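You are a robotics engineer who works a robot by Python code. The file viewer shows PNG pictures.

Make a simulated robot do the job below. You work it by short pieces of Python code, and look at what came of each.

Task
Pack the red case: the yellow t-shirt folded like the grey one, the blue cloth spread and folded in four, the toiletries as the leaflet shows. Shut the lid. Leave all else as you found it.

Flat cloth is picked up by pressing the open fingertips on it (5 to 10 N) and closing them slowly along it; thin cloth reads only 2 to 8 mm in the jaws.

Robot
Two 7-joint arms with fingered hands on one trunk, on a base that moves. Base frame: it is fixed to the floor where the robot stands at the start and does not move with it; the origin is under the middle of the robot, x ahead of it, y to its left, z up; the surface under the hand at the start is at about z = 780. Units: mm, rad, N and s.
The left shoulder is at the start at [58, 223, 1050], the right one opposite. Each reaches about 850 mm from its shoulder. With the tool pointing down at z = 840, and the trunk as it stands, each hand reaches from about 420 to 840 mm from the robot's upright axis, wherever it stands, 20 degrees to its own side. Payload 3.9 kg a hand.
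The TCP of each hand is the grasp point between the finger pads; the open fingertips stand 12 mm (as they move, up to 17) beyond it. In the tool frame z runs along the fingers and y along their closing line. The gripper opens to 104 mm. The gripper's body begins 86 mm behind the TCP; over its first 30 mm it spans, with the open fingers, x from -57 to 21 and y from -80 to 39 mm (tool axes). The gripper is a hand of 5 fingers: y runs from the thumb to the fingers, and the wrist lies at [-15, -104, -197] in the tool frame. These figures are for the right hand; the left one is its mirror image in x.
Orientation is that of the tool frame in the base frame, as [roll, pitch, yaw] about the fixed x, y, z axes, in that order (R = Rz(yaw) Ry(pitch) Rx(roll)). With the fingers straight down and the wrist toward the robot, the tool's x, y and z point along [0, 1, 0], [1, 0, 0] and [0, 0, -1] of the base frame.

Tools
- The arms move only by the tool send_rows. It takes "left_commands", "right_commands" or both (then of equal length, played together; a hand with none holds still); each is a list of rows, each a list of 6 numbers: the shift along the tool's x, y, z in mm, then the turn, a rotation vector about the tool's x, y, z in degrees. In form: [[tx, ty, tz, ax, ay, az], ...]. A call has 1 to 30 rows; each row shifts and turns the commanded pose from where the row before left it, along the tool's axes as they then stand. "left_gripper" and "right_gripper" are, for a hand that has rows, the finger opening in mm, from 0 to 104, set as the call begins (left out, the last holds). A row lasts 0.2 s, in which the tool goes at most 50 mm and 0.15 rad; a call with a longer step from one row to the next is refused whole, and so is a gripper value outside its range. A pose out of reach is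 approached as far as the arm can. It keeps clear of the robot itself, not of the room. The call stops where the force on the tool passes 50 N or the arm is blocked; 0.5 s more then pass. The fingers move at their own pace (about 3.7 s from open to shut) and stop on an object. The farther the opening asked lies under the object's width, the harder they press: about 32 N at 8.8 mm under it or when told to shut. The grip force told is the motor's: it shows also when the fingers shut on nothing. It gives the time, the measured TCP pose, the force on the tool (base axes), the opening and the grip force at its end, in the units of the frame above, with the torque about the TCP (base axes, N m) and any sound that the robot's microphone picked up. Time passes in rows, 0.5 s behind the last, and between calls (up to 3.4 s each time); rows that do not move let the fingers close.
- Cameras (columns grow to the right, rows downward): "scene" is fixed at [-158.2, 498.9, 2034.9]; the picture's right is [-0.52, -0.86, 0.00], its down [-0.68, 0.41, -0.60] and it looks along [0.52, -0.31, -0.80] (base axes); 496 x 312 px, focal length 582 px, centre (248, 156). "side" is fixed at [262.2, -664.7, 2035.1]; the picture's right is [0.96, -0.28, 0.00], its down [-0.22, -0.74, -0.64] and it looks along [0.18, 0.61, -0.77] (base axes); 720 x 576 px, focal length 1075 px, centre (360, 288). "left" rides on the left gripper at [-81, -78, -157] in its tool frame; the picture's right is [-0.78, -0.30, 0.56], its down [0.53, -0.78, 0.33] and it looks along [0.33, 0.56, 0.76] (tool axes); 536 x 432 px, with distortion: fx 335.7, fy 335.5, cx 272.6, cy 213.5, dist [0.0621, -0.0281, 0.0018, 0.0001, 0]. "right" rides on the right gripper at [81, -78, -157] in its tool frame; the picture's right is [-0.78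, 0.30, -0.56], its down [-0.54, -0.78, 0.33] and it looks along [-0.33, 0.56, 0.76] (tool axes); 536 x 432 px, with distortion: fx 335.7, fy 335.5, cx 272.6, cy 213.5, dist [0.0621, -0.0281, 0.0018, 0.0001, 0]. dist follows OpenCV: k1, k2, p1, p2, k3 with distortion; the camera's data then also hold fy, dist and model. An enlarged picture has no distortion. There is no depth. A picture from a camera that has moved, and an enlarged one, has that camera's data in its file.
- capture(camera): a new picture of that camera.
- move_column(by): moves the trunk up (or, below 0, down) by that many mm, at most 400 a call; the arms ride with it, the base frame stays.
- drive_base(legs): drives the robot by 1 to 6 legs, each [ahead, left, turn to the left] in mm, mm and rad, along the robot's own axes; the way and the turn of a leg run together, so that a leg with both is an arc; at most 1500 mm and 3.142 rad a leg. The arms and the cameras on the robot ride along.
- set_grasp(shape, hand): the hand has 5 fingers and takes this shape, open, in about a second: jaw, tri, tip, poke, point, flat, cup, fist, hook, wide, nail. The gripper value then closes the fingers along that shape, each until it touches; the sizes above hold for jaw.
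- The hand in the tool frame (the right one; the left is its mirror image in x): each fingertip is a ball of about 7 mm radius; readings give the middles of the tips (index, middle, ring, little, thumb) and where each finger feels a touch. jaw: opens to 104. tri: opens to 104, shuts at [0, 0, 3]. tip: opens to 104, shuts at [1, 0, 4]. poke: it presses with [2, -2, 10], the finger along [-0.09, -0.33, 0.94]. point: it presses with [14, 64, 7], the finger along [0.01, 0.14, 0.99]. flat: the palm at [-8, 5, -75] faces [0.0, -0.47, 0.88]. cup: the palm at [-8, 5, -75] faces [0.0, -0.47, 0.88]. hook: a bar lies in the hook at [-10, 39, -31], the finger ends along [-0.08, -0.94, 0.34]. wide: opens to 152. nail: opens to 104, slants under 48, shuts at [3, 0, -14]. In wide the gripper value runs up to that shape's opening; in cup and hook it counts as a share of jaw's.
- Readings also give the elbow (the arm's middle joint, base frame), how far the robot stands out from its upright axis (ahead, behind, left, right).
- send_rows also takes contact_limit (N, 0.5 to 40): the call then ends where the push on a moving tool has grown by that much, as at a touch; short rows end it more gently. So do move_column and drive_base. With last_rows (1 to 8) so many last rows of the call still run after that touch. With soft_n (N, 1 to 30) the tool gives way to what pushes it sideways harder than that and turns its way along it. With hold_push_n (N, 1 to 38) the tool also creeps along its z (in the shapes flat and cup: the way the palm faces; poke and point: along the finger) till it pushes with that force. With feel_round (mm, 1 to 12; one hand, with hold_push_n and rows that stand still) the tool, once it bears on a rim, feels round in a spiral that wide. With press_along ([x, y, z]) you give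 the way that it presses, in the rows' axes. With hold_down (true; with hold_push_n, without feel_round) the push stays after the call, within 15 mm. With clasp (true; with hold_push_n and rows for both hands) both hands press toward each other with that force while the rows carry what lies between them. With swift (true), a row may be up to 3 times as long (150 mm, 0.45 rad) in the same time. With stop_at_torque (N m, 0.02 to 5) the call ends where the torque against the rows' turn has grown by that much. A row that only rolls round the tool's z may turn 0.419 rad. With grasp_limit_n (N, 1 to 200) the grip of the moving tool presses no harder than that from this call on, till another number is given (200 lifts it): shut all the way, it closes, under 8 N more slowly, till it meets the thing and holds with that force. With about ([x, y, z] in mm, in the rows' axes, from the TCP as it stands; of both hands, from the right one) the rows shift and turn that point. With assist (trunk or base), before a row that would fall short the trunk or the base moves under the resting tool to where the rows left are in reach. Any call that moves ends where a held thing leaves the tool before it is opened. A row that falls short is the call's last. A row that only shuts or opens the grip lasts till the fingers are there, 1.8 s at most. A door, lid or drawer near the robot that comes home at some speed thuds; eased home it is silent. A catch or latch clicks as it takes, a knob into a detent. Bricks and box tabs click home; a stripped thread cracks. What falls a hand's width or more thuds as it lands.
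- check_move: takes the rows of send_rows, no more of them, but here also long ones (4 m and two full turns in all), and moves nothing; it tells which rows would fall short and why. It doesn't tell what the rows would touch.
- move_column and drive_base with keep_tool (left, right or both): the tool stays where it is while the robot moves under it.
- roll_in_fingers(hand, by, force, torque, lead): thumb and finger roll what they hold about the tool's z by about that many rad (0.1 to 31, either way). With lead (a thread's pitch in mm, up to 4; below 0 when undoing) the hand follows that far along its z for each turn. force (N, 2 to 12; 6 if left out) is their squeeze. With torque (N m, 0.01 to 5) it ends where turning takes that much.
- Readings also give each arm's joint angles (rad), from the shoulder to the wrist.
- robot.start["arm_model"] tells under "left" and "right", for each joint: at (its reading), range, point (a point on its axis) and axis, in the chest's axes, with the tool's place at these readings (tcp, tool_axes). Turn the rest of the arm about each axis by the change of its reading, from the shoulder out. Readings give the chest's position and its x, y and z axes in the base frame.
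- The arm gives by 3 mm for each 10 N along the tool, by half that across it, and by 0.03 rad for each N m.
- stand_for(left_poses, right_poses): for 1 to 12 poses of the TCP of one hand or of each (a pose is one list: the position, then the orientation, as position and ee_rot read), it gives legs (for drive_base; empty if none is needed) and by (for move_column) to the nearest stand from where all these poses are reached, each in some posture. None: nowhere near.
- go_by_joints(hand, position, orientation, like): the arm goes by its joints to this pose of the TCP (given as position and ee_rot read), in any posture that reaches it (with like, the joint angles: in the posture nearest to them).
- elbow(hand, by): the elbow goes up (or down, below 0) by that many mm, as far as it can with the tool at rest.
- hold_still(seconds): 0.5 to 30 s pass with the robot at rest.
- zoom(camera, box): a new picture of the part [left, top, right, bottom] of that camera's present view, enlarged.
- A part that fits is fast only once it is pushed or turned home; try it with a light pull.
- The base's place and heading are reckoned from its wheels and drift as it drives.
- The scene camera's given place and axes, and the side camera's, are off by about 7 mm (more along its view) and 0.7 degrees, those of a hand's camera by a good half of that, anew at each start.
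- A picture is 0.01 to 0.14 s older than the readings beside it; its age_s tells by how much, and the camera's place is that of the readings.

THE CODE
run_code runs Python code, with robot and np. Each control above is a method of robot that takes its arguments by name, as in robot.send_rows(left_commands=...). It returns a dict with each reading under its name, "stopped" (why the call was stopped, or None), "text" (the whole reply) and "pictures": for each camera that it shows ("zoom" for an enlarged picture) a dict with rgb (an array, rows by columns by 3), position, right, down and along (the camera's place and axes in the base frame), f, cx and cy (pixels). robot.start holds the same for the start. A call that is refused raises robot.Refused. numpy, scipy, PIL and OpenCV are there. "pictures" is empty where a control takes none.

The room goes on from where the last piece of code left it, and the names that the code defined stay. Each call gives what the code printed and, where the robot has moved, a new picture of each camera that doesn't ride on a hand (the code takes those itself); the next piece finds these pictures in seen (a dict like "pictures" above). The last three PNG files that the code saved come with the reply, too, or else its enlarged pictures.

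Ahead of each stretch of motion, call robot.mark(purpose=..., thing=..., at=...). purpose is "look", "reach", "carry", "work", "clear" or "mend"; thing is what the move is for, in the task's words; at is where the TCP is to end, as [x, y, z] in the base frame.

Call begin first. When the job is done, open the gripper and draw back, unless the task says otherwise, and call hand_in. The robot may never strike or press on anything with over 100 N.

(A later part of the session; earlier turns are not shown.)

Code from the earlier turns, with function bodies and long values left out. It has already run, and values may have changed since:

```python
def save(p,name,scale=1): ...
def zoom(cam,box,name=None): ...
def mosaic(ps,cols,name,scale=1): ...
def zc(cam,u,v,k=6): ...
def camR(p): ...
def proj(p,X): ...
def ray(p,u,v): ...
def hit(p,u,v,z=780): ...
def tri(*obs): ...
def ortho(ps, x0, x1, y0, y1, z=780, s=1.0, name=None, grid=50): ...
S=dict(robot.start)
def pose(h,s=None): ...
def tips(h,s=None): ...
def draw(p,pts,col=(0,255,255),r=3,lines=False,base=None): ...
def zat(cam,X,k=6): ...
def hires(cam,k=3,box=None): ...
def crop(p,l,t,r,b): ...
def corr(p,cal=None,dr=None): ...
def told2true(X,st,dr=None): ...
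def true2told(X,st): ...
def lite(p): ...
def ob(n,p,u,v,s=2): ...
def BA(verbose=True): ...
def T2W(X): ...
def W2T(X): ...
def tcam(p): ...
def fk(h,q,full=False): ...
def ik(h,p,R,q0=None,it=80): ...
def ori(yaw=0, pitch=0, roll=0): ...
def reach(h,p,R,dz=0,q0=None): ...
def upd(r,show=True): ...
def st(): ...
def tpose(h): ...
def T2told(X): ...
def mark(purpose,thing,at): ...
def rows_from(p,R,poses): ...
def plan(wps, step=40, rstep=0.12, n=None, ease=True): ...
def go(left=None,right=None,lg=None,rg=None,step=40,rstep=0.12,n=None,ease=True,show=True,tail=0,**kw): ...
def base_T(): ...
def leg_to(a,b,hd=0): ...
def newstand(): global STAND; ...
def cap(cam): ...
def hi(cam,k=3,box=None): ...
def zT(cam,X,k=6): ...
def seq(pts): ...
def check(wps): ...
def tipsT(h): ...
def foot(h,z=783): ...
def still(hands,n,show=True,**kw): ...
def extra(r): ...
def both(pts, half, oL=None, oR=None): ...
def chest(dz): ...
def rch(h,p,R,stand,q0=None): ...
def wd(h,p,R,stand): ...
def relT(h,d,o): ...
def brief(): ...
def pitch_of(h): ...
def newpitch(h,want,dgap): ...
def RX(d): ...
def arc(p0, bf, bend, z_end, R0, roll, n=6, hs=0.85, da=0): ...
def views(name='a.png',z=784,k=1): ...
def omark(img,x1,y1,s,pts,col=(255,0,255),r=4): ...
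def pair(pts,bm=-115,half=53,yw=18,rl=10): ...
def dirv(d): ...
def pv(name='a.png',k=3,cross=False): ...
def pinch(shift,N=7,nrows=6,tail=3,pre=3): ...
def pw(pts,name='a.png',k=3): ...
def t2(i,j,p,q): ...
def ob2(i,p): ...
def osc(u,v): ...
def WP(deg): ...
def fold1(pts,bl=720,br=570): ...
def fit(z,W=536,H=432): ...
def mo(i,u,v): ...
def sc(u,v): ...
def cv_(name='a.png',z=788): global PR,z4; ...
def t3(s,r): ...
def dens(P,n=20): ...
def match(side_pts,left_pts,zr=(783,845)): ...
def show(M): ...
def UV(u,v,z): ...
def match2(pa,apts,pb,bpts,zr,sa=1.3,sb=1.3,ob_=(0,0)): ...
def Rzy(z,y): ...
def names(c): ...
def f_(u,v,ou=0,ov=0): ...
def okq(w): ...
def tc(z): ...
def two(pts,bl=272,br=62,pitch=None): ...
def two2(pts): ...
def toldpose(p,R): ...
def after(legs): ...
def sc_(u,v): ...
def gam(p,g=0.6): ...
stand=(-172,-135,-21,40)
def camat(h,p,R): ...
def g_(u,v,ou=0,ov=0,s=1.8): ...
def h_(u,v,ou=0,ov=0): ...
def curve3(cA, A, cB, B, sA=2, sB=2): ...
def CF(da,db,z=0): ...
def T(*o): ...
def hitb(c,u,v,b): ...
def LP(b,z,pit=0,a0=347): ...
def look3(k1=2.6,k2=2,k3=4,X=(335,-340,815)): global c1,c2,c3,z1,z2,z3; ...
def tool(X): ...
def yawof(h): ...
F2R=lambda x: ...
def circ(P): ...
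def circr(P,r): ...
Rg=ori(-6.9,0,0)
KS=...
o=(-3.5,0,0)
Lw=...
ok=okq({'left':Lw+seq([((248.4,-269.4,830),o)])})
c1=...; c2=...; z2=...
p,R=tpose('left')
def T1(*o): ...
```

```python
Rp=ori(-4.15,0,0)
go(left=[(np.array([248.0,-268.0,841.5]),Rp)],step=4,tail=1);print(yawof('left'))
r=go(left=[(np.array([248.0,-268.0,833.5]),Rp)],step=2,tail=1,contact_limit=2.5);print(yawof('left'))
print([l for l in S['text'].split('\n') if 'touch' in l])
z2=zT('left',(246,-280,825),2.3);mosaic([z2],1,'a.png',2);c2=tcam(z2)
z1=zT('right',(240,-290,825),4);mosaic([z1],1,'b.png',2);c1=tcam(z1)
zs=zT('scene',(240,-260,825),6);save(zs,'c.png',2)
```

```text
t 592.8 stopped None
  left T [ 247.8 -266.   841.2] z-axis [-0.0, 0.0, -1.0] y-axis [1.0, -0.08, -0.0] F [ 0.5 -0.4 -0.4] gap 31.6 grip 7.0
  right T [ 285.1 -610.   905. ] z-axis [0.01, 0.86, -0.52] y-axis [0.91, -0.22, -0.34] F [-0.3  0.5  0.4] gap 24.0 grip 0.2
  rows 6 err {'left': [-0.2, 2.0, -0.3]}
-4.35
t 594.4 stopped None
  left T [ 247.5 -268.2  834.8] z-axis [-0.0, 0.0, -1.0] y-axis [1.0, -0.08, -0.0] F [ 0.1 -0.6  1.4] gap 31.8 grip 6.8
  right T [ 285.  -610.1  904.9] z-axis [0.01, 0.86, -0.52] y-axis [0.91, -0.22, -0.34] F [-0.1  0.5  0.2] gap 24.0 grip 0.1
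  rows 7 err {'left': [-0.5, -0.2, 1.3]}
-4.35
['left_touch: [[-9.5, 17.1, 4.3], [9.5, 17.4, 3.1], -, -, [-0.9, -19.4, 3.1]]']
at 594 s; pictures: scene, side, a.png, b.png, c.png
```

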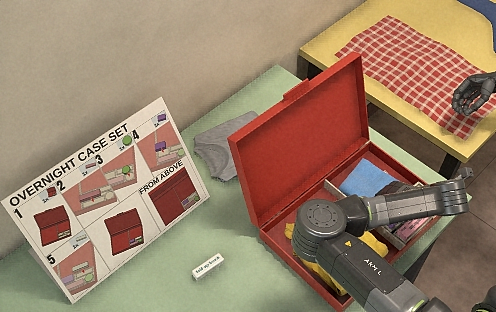

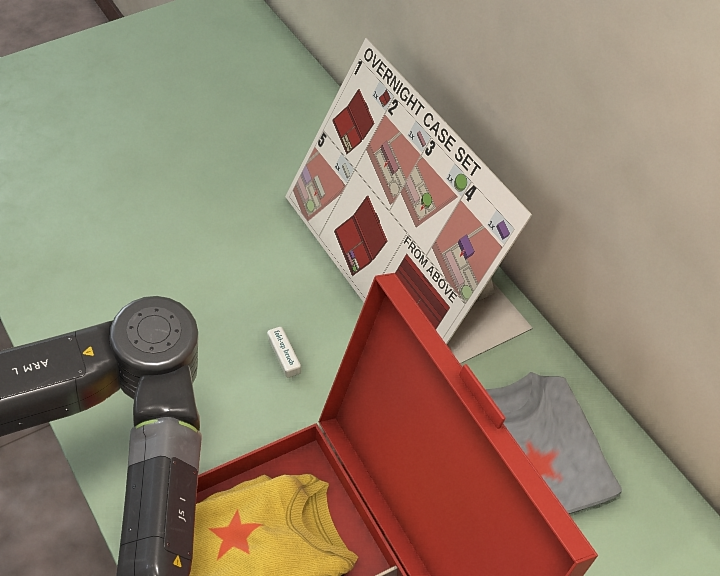

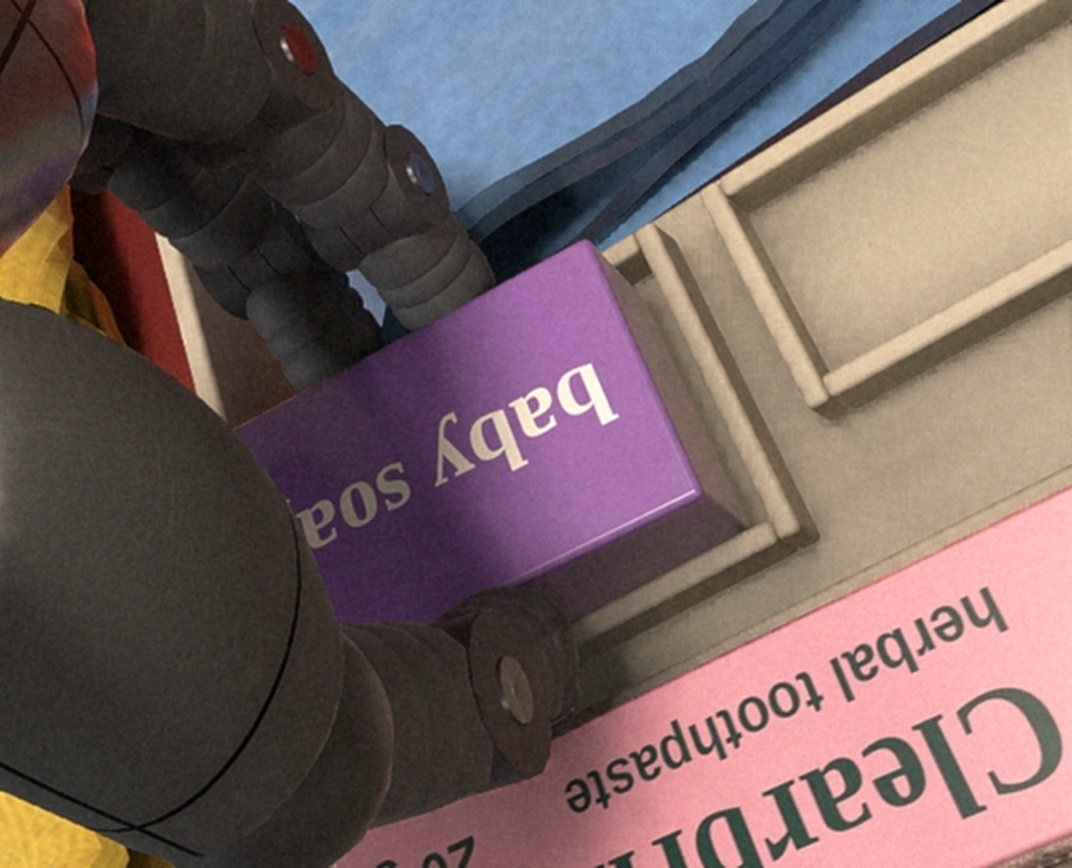

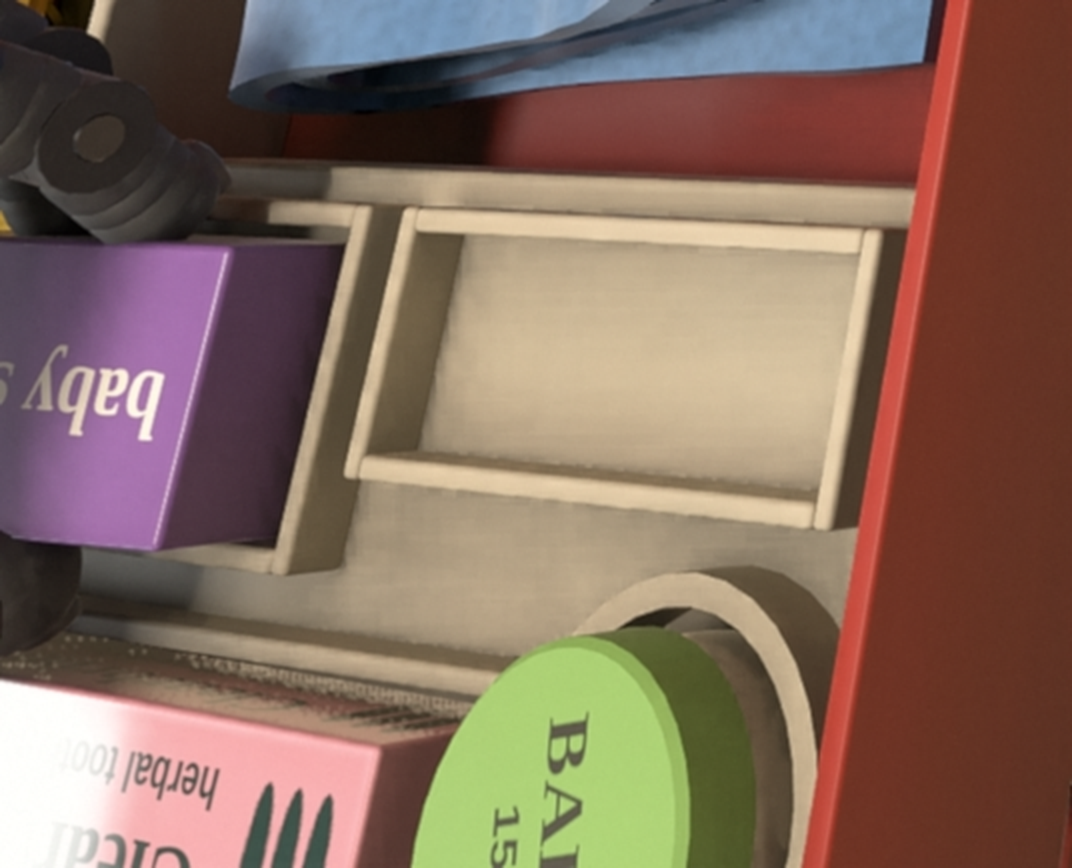

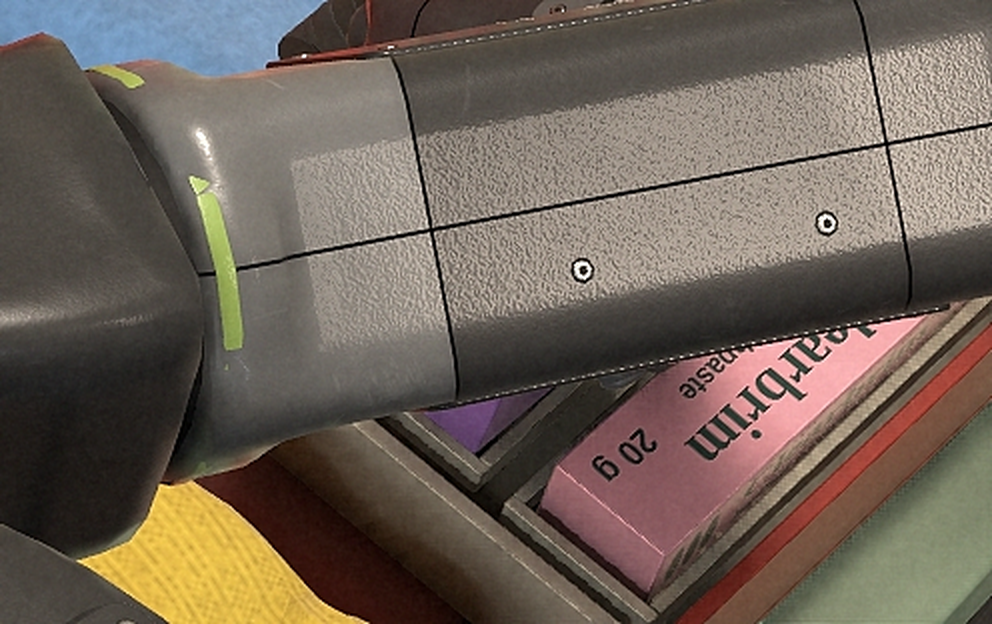

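```python
p,R=tpose('left')
print('top RR',T1((c2,590,238),(c1,230,248)),'FR',T1((c2,697,497),(c1,158,548)),'expected',np.array([p+R@k for k in KS]).round(1).tolist())
for X,r in curve3(c1,[(5,240),(80,243)],c2,[(590,238),(235,430)]): print(X.round(1),r)
print('letter b',T1((c2,618,417),(c1,152,440)),'letter y',T1((c2,437,487),(c1,-2,412)))
print('lower FR edge',T1((c2,745,528),(c1,279,538)))
print(tipsT('left').round(1))
```

```text
top RR ([261.3, -299.7, 831.3], [0.4, 0.4]) FR ([226.5, -295.5, 830.6], [0.2, 0.2]) expected [[260.2, -299.1, 835.6], [225.5, -295.5, 835.8], [265.3, -246.7, 835.5], [226.0, -295.3, 813.8], [260.7, -298.8, 813.6]]
[ 264.8 -258.5  836. ] [0. 0.]
[ 263.8 -271.4  833.9] [0.1 0.1]
letter b ([239.1, -292.3, 832.0], [0.1, 0.1]) letter y ([242.8, -270.1, 838.0], [0.9, 0.9])
lower FR edge ([226.2, -294.5, 814.7], [0.1, 0.1])
[[ 268.9 -278.5  830.5]
 [ 269.7 -260.8  832.4]
 [ 245.6 -243.3  900.6]
 [ 246.1 -230.5  905.7]
 [ 222.7 -267.2  831.5]]
at 594 s; pictures: none, as the robot has not moved
```

```python
Rp=tpose('left')[1]
r=go(left=[(np.array([247.6,-270.5,835.8]),Rp),(np.array([247.6,-270.5,832.5]),Rp)],step=1.3,tail=1,contact_limit=3)
print([l for l in S['text'].split('\n') if 'touch' in l])
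z2=zT('left',(246,-280,825),2.3);mosaic([z2],1,'a.png',2);c2=tcam(z2)
z1=zT('right',(240,-290,825),4);mosaic([z1],1,'b.png',2);c1=tcam(z1)
zs=zT('scene',(240,-260,825),6);save(zs,'c.png',2)
```

```text
t 596.2 stopped None
  left T [ 247.8 -270.2  832.2] z-axis [-0.0, 0.0, -1.0] y-axis [1.0, -0.08, -0.0] F [ 0.3 -0.2 -0.3] gap 31.7 grip 6.7
  right T [ 285.1 -610.   905. ] z-axis [0.01, 0.86, -0.52] y-axis [0.91, -0.22, -0.34] F [-0.1  0.5  0.3] gap 24.0 grip 0.0
  rows 8 err {'left': [0.2, 0.3, -0.3]}
['left_touch: [[-9.1, 18.3, 3.8], [8.9, 17.7, 4.2], -, -, [-1.6, -18.4, 3.4]]']
at 596 s; pictures: scene, side, a.png, b.png, c.png
```

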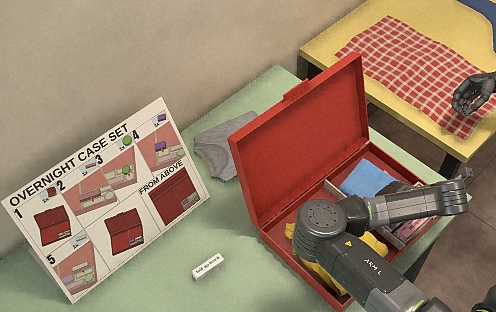

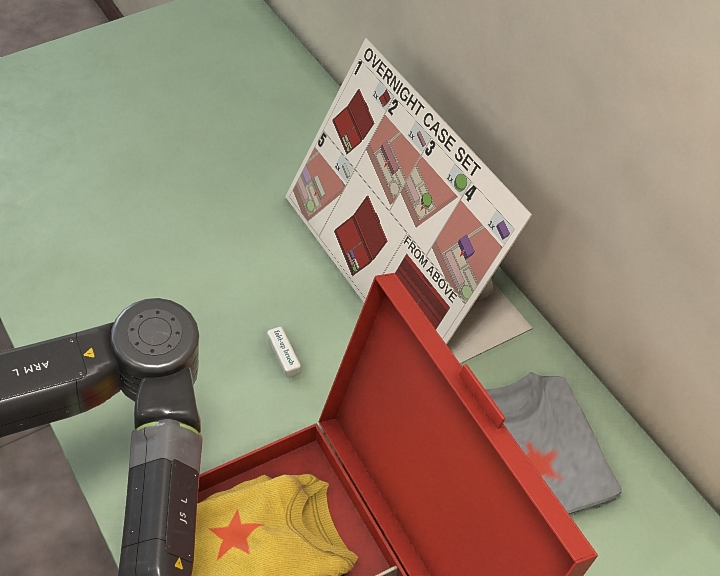

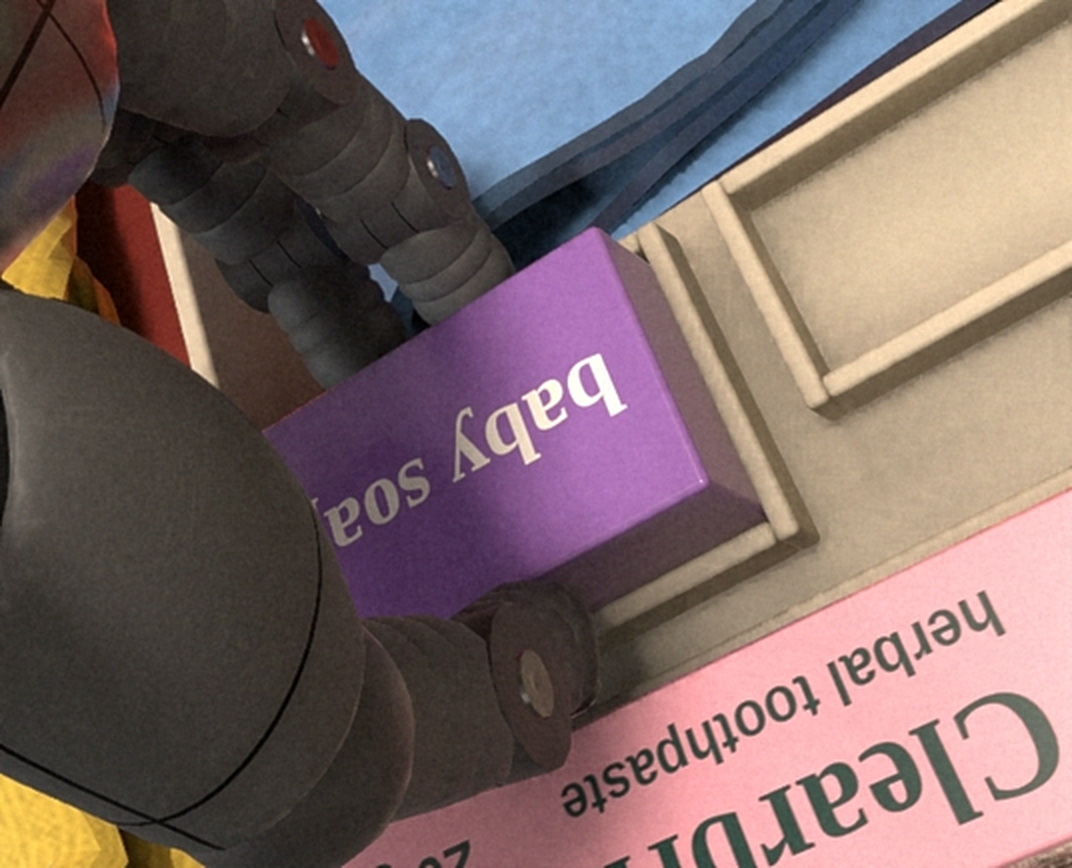

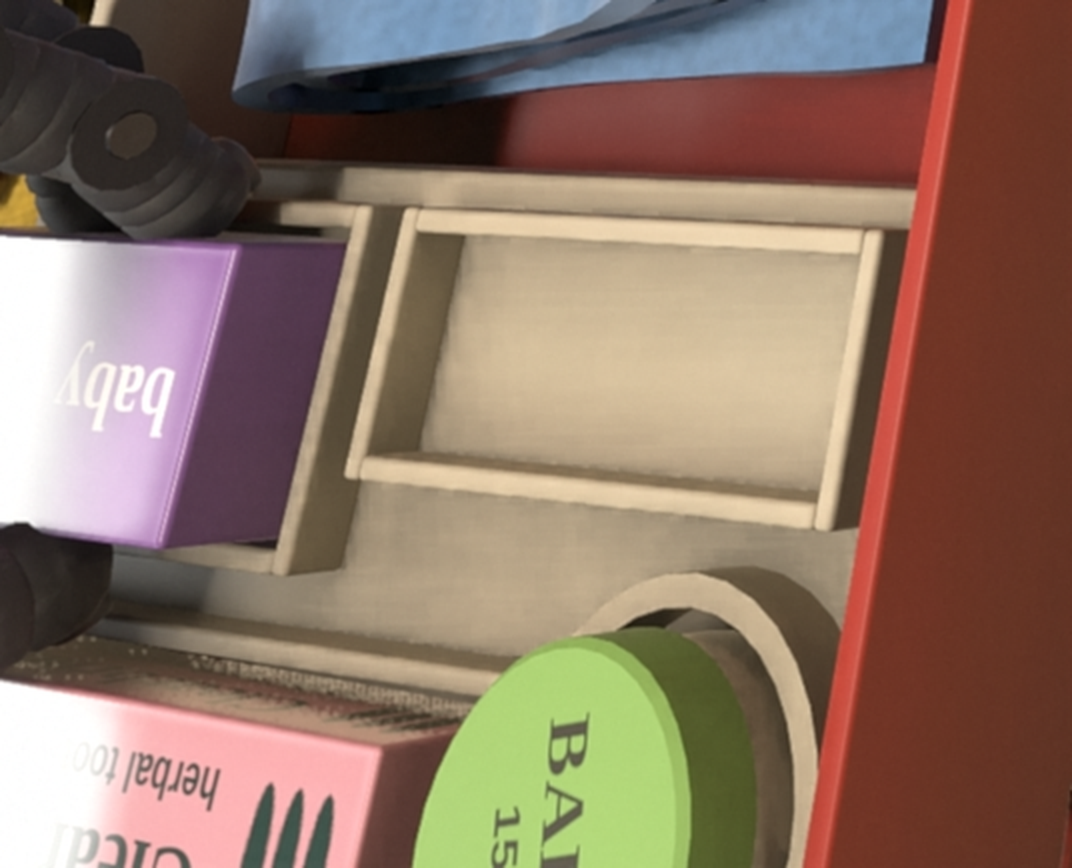

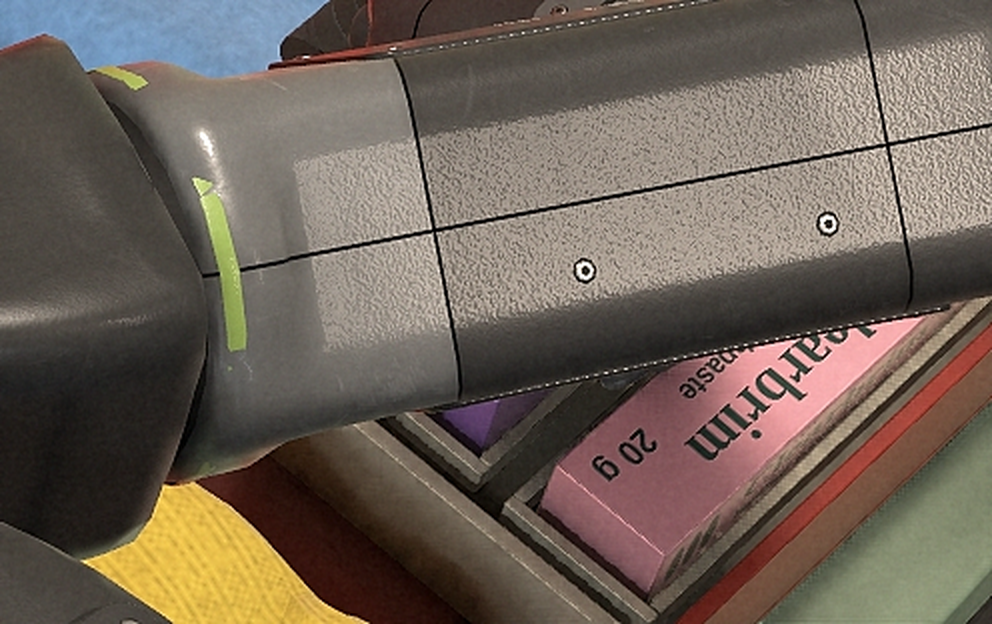

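```python
p,R=tpose('left')
print('top RR',T1((c2,598,226),(c1,238,245)),'FR',T1((c2,709,485),(c1,163,547)))
mark('clear','purple soap',p+[0,0,40])
upd(robot.send_rows(left_commands=[[0,0.8,0,0,0,0]]*2+[[0.]*6],left_gripper=40),False)
bp=F2R((472.5,137.5))
Lw=seq([(p+[1.5,0,35],(-4.4,0,0)),((305,-150,895),(-6,0,0)),((375,20,895),(-8,0,0)),((450,105,880),(-8.7,0,0)),((bp[0]-6,bp[1]-4,858),(-8.7,0,0))])
print([wd('left',p,R,stand) for p,R in Lw]);ok=okq({'left':Lw+seq([((bp[0],bp[1],800),(-8.7,0,0))])});print(ok)
if ok:
    go(left=Lw[:1],step=12,show=False,ease=False)
    mark('reach','white brush',(bp[0],bp[1],800))
    go(left=Lw[1:],step=40,tail=2)
    z2=zT('left',(bp[0],bp[1],800),2.6);c2=tcam(z2)
    ortho(c2,465,525,70,180,z=800,s=9,name='a.png',grid=10)
    zs=zT('scene',(215,-310,815),5);save(zs,'b.png',2)
    z3=zT('side',(472,137,795),6);save(z3,'c.png',1.3)
```

```text
top RR ([261.6, -301.2, 831.5], [0.3, 0.3]) FR ([226.6, -297.8, 831.4], [0.2, 0.2])
[363, 312, 326, 410, 452]
True
t 603.2 stopped None
  left T [488.8 121.  859.1] z-axis [0.01, -0.0, -1.0] y-axis [0.99, -0.15, 0.01] F [ 0.2 -0.6 -0.1] gap 40.4 grip 0.1
  right T [ 285.4 -608.8  905.3] z-axis [0.01, 0.85, -0.52] y-axis [0.91, -0.22, -0.34] F [-0.1  0.7  0.3] gap 24.0 grip 0.1
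  rows 17 err {'left': [-0.2, -0.3, 1.1]}
at 603 s; pictures: scene, side, a.png, b.png, c.png
```

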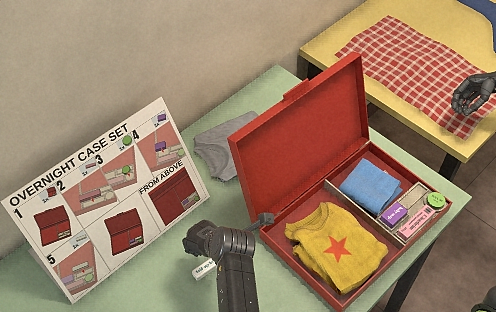

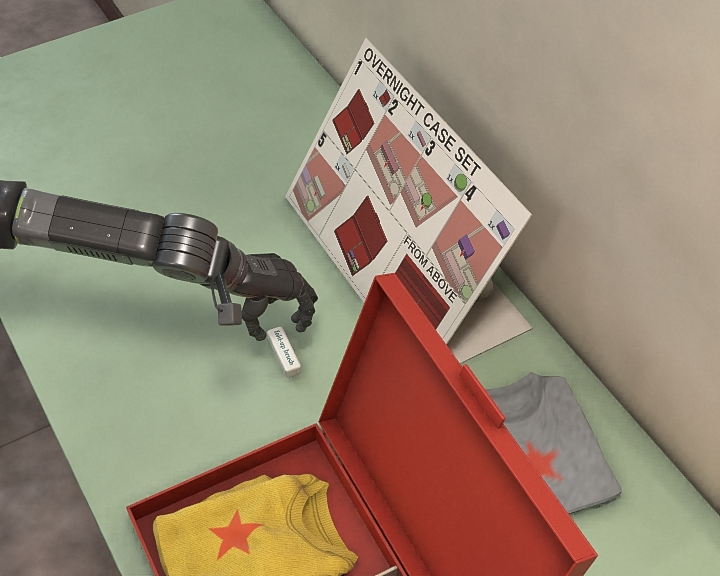

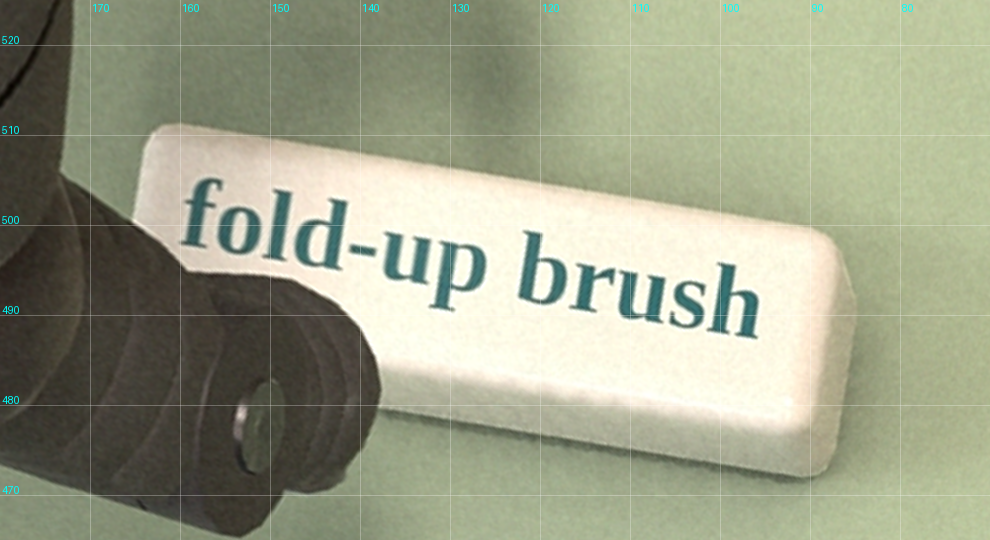

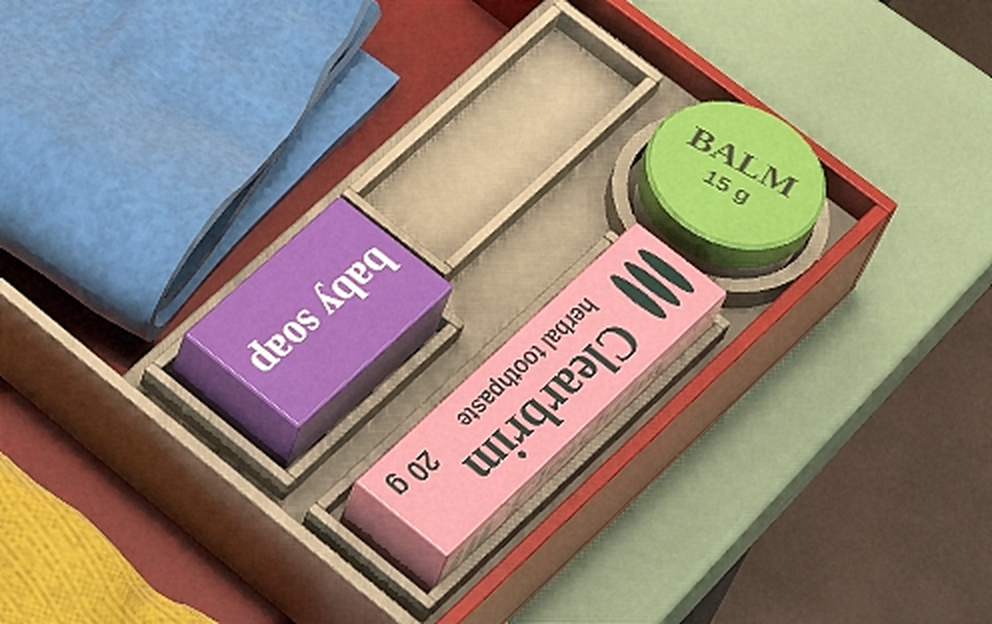

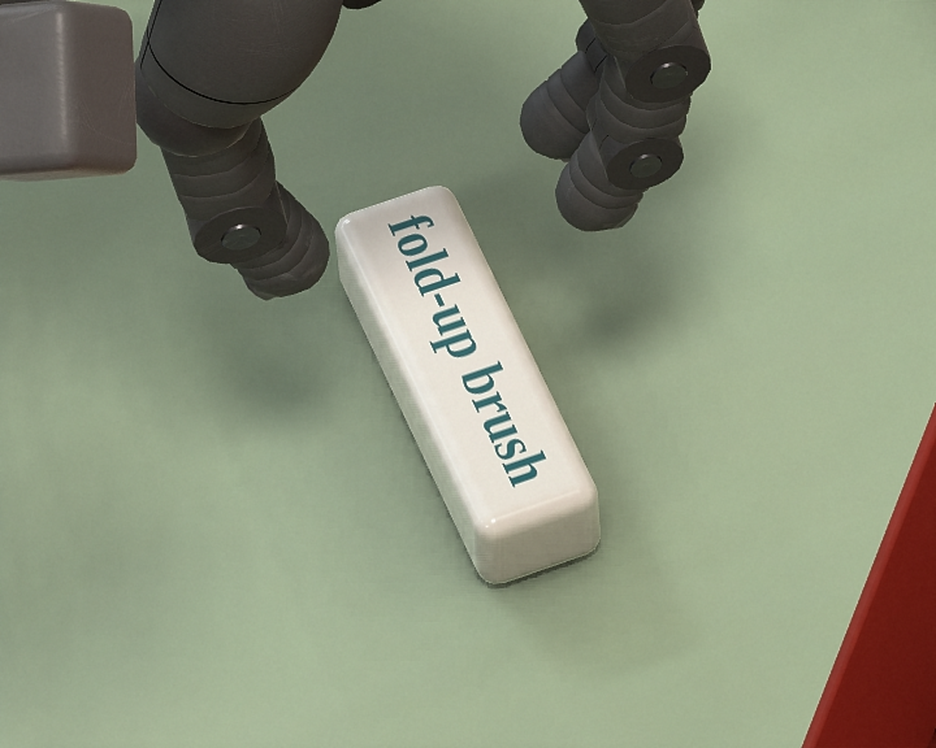

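```python
Rg=ori(-9.2,0,0)
mark('reach','white brush',(496.5,127.8,798))
go(left=[(np.array([495.5,127,822.]),Rg),(np.array([496.5,127.8,798.]),Rg)],lg=35,step=14,tail=1,show=False)
still(['left'],6,left_gripper=0,grasp_limit_n=7)
print(S['left_fingertips']);print([l for l in S['text'].split('\n') if 'touch' in l]);print(yawof('left'))
z2=zT('left',(493,115,800),2.2);c2=tcam(z2);mosaic([z2],1,'a.png',2)
ortho(c2,465,525,70,180,z=800,s=9,name='b.png',grid=10)
```

```text
t 607.1 stopped None
  left T [496.3 127.9 797.9] z-axis [-0.0, 0.01, -1.0] y-axis [0.99, -0.16, -0.0] F [ 0.5 -0.4 -0.1] gap 20.4 grip 7.0
  right T [ 285.5 -608.8  905.4] z-axis [0.01, 0.85, -0.52] y-axis [0.91, -0.22, -0.34] F [0.  0.7 0.4] gap 24.0 grip 0.1
[[-9.5, 17.2, 4.6], [8.9, 17.3, 3.1], [24.5, -5.8, -64.1], [36.5, -6.7, -70.4], [-0.1, -17.0, 3.2]]
['left_touch: [[-8.5, 11.6, 4.3], [9.3, 12.1, 4.2], -, -, [-0.4, -11.6, 3.2]]']
-9.28
at 607 s; pictures: scene, side, a.png, b.png
```

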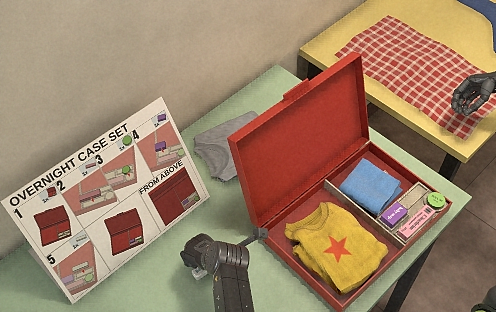

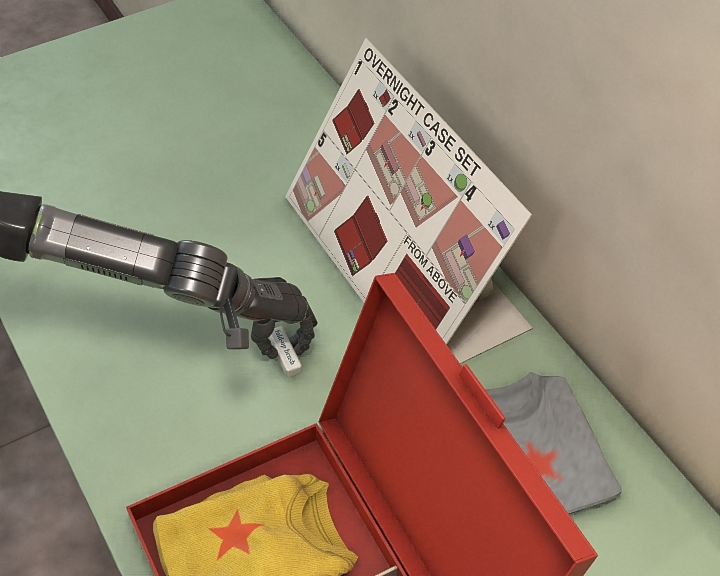

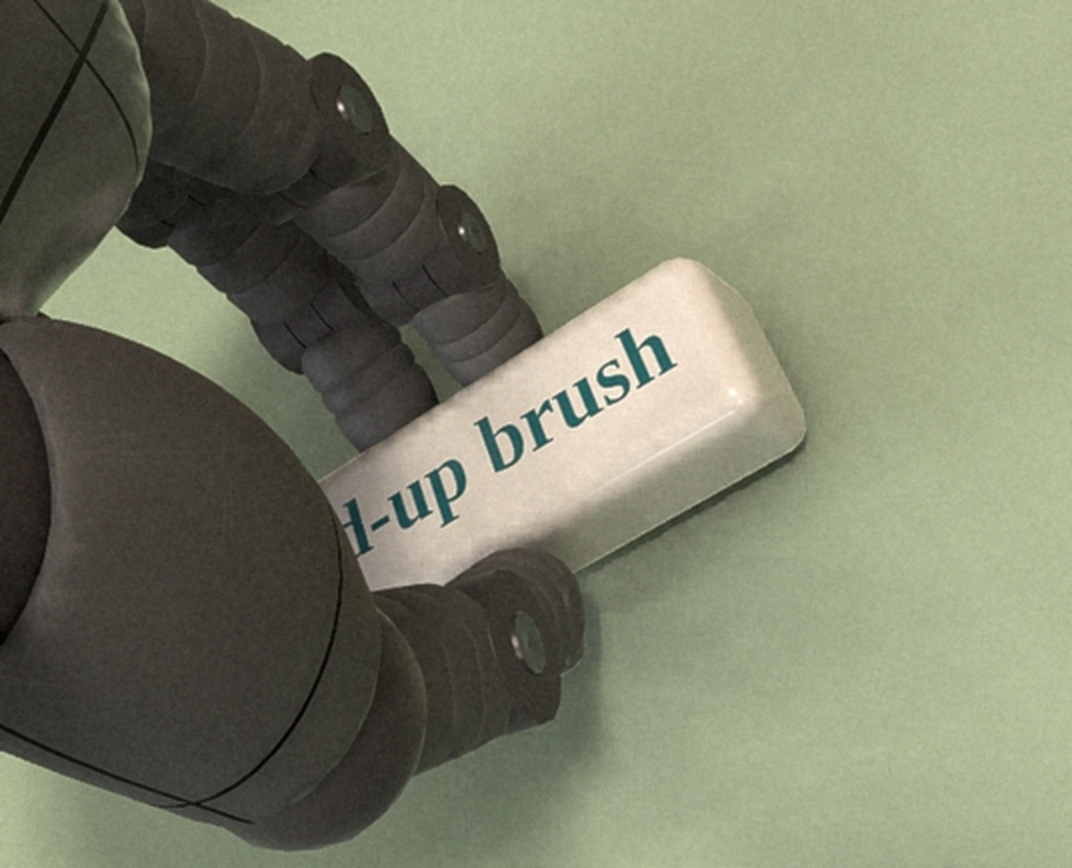

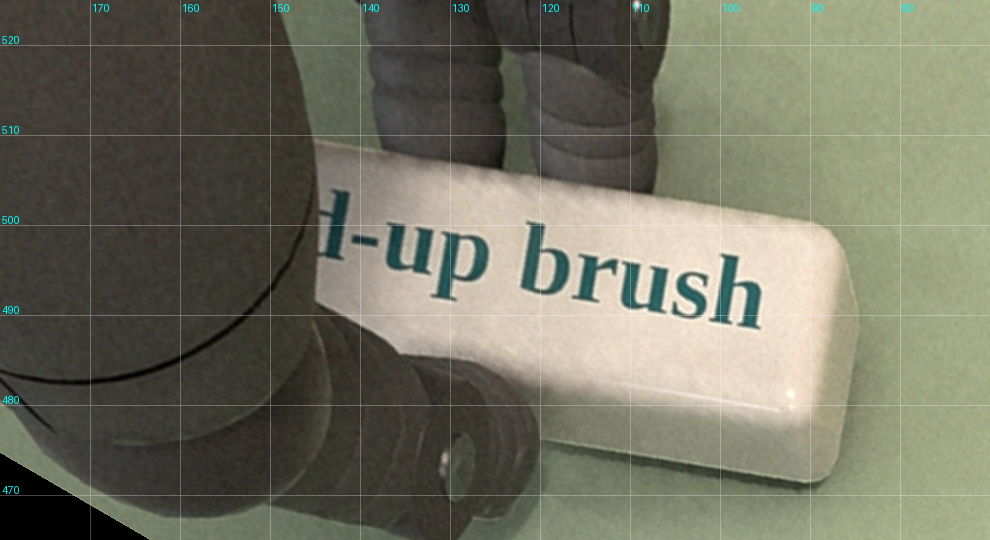

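```python
o=(-4.5,0,0)
Lw=seq([((494,127,835),(-9.2,0,0)),((440,95,880),(-9,0,0)),((370,0,895),(-8,0,0)),((300,-190,892),(-6,0,0)),((250,-342,874),o),((245.6,-354.3,843),o)])
print([wd('left',p,R,stand) for p,R in Lw]);ok=okq({'left':Lw+seq([((245.6,-354.3,826),o)])});print(ok)
if ok:
    mark('carry','white brush',(245.6,-354.3,828))
    go(left=Lw,step=36,tail=3)
    print(S['left_fingertips'],yawof('left'))
    z2=zT('left',(243,-365,825),2.1);mosaic([z2],1,'a.png',2);c2=tcam(z2)
    z1=zT('right',(245,-355,825),4);mosaic([z1],1,'b.png',2);c1=tcam(z1)
    zs=zT('scene',(240,-335,825),6);save(zs,'c.png',2)
```

```text
[461, 398, 322, 333, 425, 436]
True
t 612.6 stopped None
  left T [ 245.9 -355.7  845.4] z-axis [-0.0, -0.01, -1.0] y-axis [1.0, -0.08, -0.0] F [ 0.3 -0.6  0.1] gap 20.6 grip 6.5
  right T [ 285.1 -610.1  904.9] z-axis [0.01, 0.86, -0.52] y-axis [0.91, -0.22, -0.34] F [0.  0.7 0.4] gap 24.0 grip 0.0
  rows 23 err {'left': [0.3, -1.4, 2.4]}
[[-7.3, 16.5, 3.3], [8.9, 17.3, 3.1], [25.2, -3.9, -65.3], [37.0, -4.2, -71.0], [-0.6, -18.4, 2.5]] -4.47
at 613 s; pictures: scene, side, a.png, b.png, c.png
```

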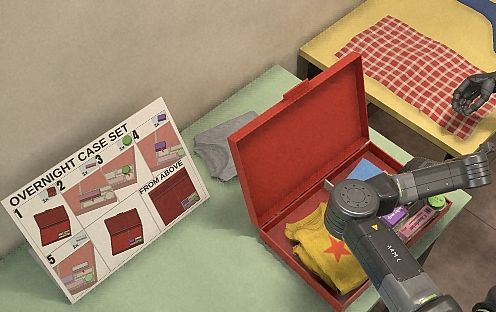

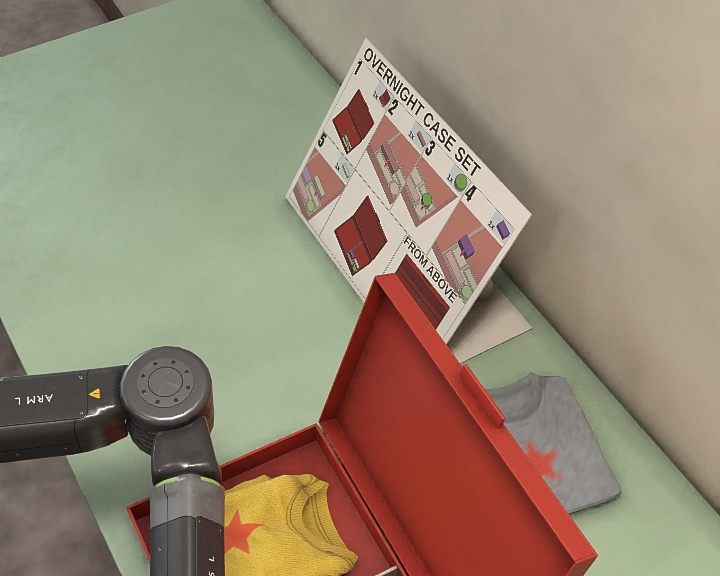

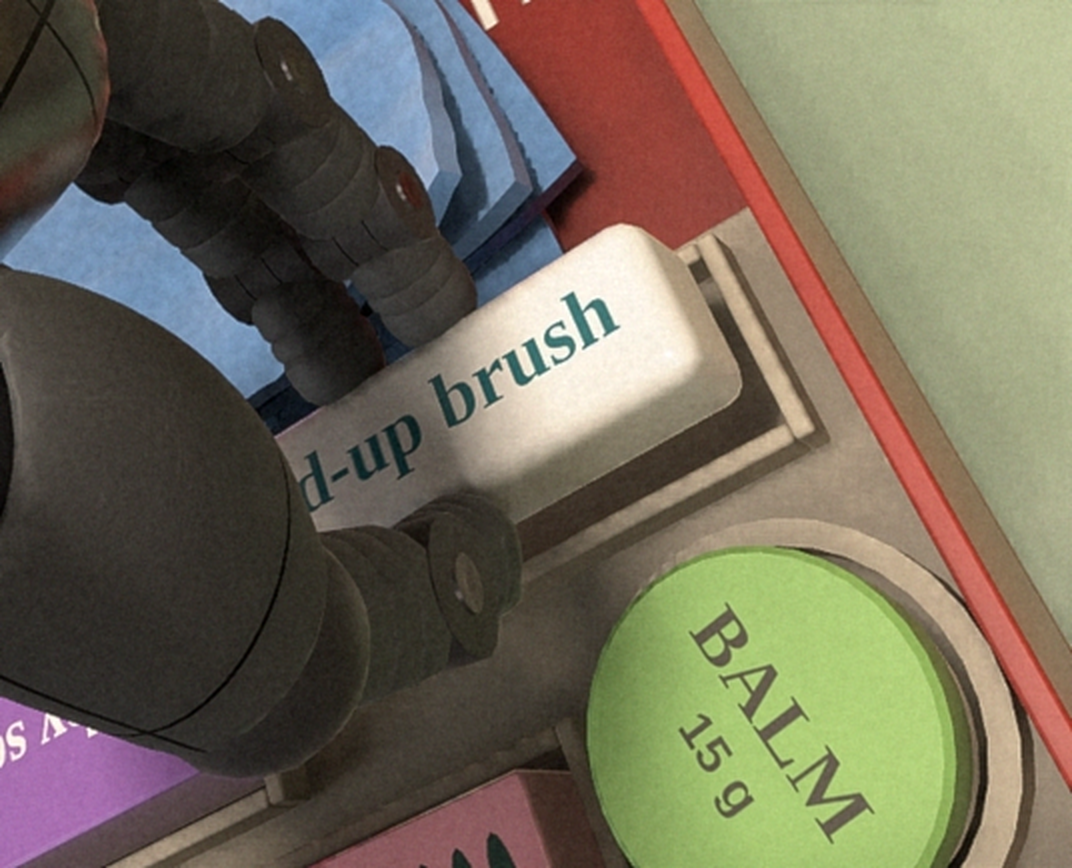

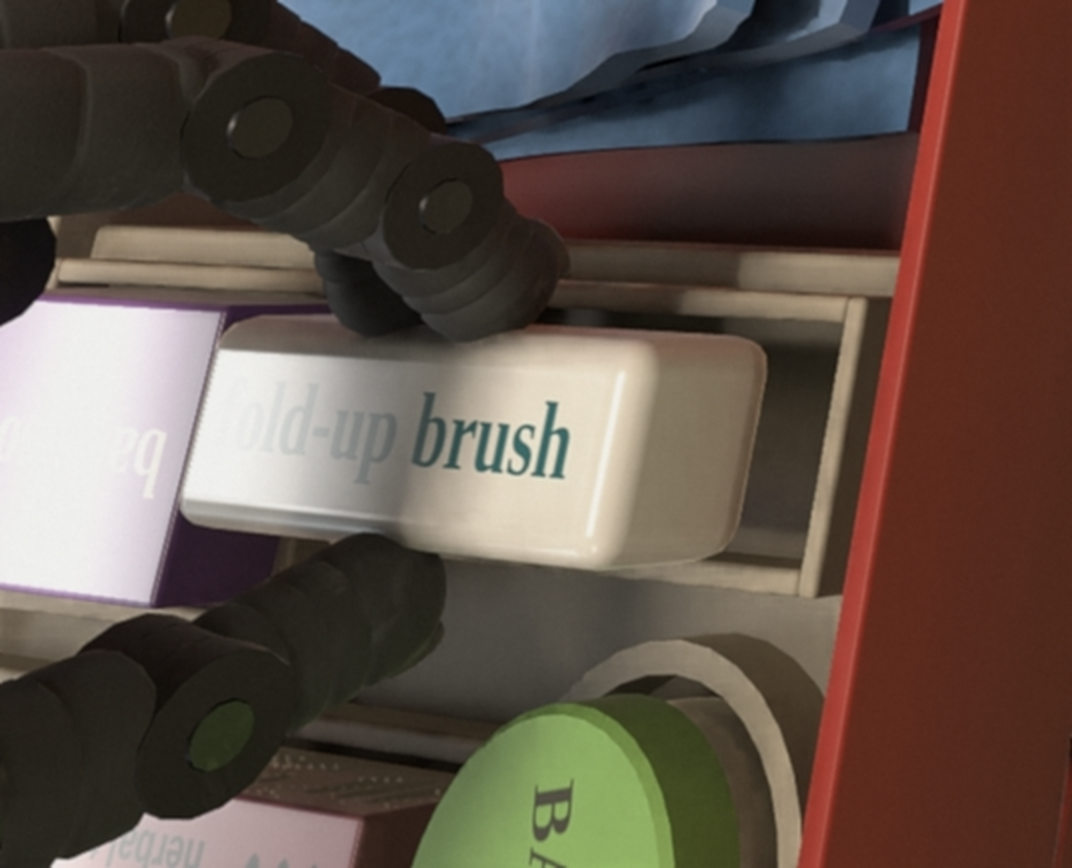

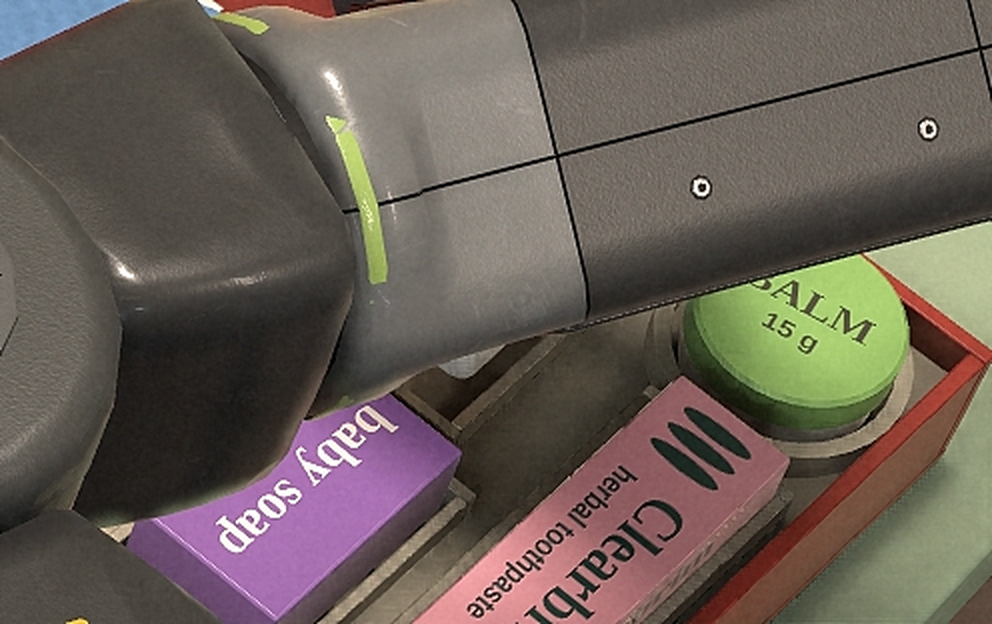

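```python
p,R=tpose('left');zb=p[2]-17.9
print('pocket RR',T1((c2,699,258),(c1,842,323)),'FR',T1((c2,789,425),(c1,801,572)),[hit(c2,u/2,v/2,817).round(1).tolist() for u,v in[(699,258),(789,425),(525,562)]])
print('brush: right end bottom',[hit(c2,u/2,v/2,zb+2).round(1).tolist() for u,v in[(700,290),(738,370)]],'front bottom',[hit(c2,u/2,v/2,zb+1.7).round(1).tolist() for u,v in[(715,415),(520,523)]],'rear top',[hit(c2,u/2,v/2,zb+18.3).round(1).tolist() for u,v in[(600,231),(278,436)]])
print('text h',T1((c2,618,328),(c1,567,478)),'b',T1((c2,431,381),(c1,425,395)))
print('right cam: right end',[hit(c1,u/2,v/2,zb+0.8).round(1).tolist() for u,v in[(766,375),(738,520)]],'left end top',[hit(c1,u/2,v/2,zb+19.3).round(1).tolist() for u,v in[(216,350),(181,495)]])
```

```text
pocket RR ([255.5, -396.5, 817.3], [0.1, 0.1]) FR ([228.2, -394.5, 817.0], [0.2, 0.2]) [[255.8, -396.4, 817.0], [228.0, -394.6, 817.0], [232.1, -351.9, 817.0]]
brush: right end bottom [[245.5, -396.2, 829.5], [233.3, -394.9, 829.5]] front bottom [[230.0, -389.2, 829.2], [232.4, -358.5, 829.2]] rear top [[252.4, -392.1, 845.8], [256.1, -337.5, 845.8]]
text h ([240.4, -387.5, 844.2], [0.1, 0.1]) b ([249.9, -361.5, 844.2], [0.0, 0.0])
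right cam: right end [[249.9, -397.9, 828.3], [234.7, -396.3, 828.3]] left end top [[256.6, -325.5, 846.8], [240.6, -324.2, 846.8]]
at 613 s; pictures: none, as the robot has not moved
```

```python
Rp=tpose('left')[1]
go(left=[(np.array([246.9,-354.6,840.]),Rp)],step=3,tail=1)
tgt=np.array([246.9,-353.8,0])
r=go(left=[(tgt+[0,0,836.5],Rp),(tgt+[0,0,827.5],Rp)],step=2,tail=1,contact_limit=2.5)
print([l for l in S['text'].split('\n') if 'touch' in l])
z2=zT('left',(243,-365,825),2.1);mosaic([z2],1,'a.png',2);c2=tcam(z2)
z1=zT('right',(245,-355,825),4);mosaic([z1],1,'b.png',2);c1=tcam(z1)
zs=zT('scene',(240,-335,825),6);save(zs,'c.png',2)
```

```text
t 613.7 stopped None
  left T [ 247.7 -354.   840.1] z-axis [-0.0, -0.01, -1.0] y-axis [1.0, -0.08, -0.0] F [ 0.5 -0.4  0. ] gap 19.6 grip 7.5
  right T [ 285.1 -610.   905. ] z-axis [0.01, 0.86, -0.52] y-axis [0.91, -0.22, -0.34] F [0.  0.7 0.4] gap 24.0 grip 0.2
  rows 5 err {'left': [0.8, 0.6, 0.1]}
t 615.1 stopped stopped in row 5 (left hand): the force on the tool changed by as much as was asked; the commanded pose now lies on the row's line, as far along as the tool got
  left T [ 246.6 -353.8  837.8] z-axis [-0.0, -0.01, -1.0] y-axis [1.0, -0.08, -0.0] F [ 0.5 -0.3 -0.1] gap 18.6 grip 6.9
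  right T [ 285. -610.  905.] z-axis [0.01, 0.86, -0.52] y-axis [0.91, -0.22, -0.34] F [0.  0.7 0.5] gap 24.0 grip 0.1
  rows 10 err {'left': [-0.3, -0.0, 10.3]}
['left_touch: [[-8.8, 11.6, 4.0], [9.0, 10.7, 4.0], -, -, [-0.4, -12.5, 3.8]]']
at 615 s; pictures: scene, side, a.png, b.png, c.png
```

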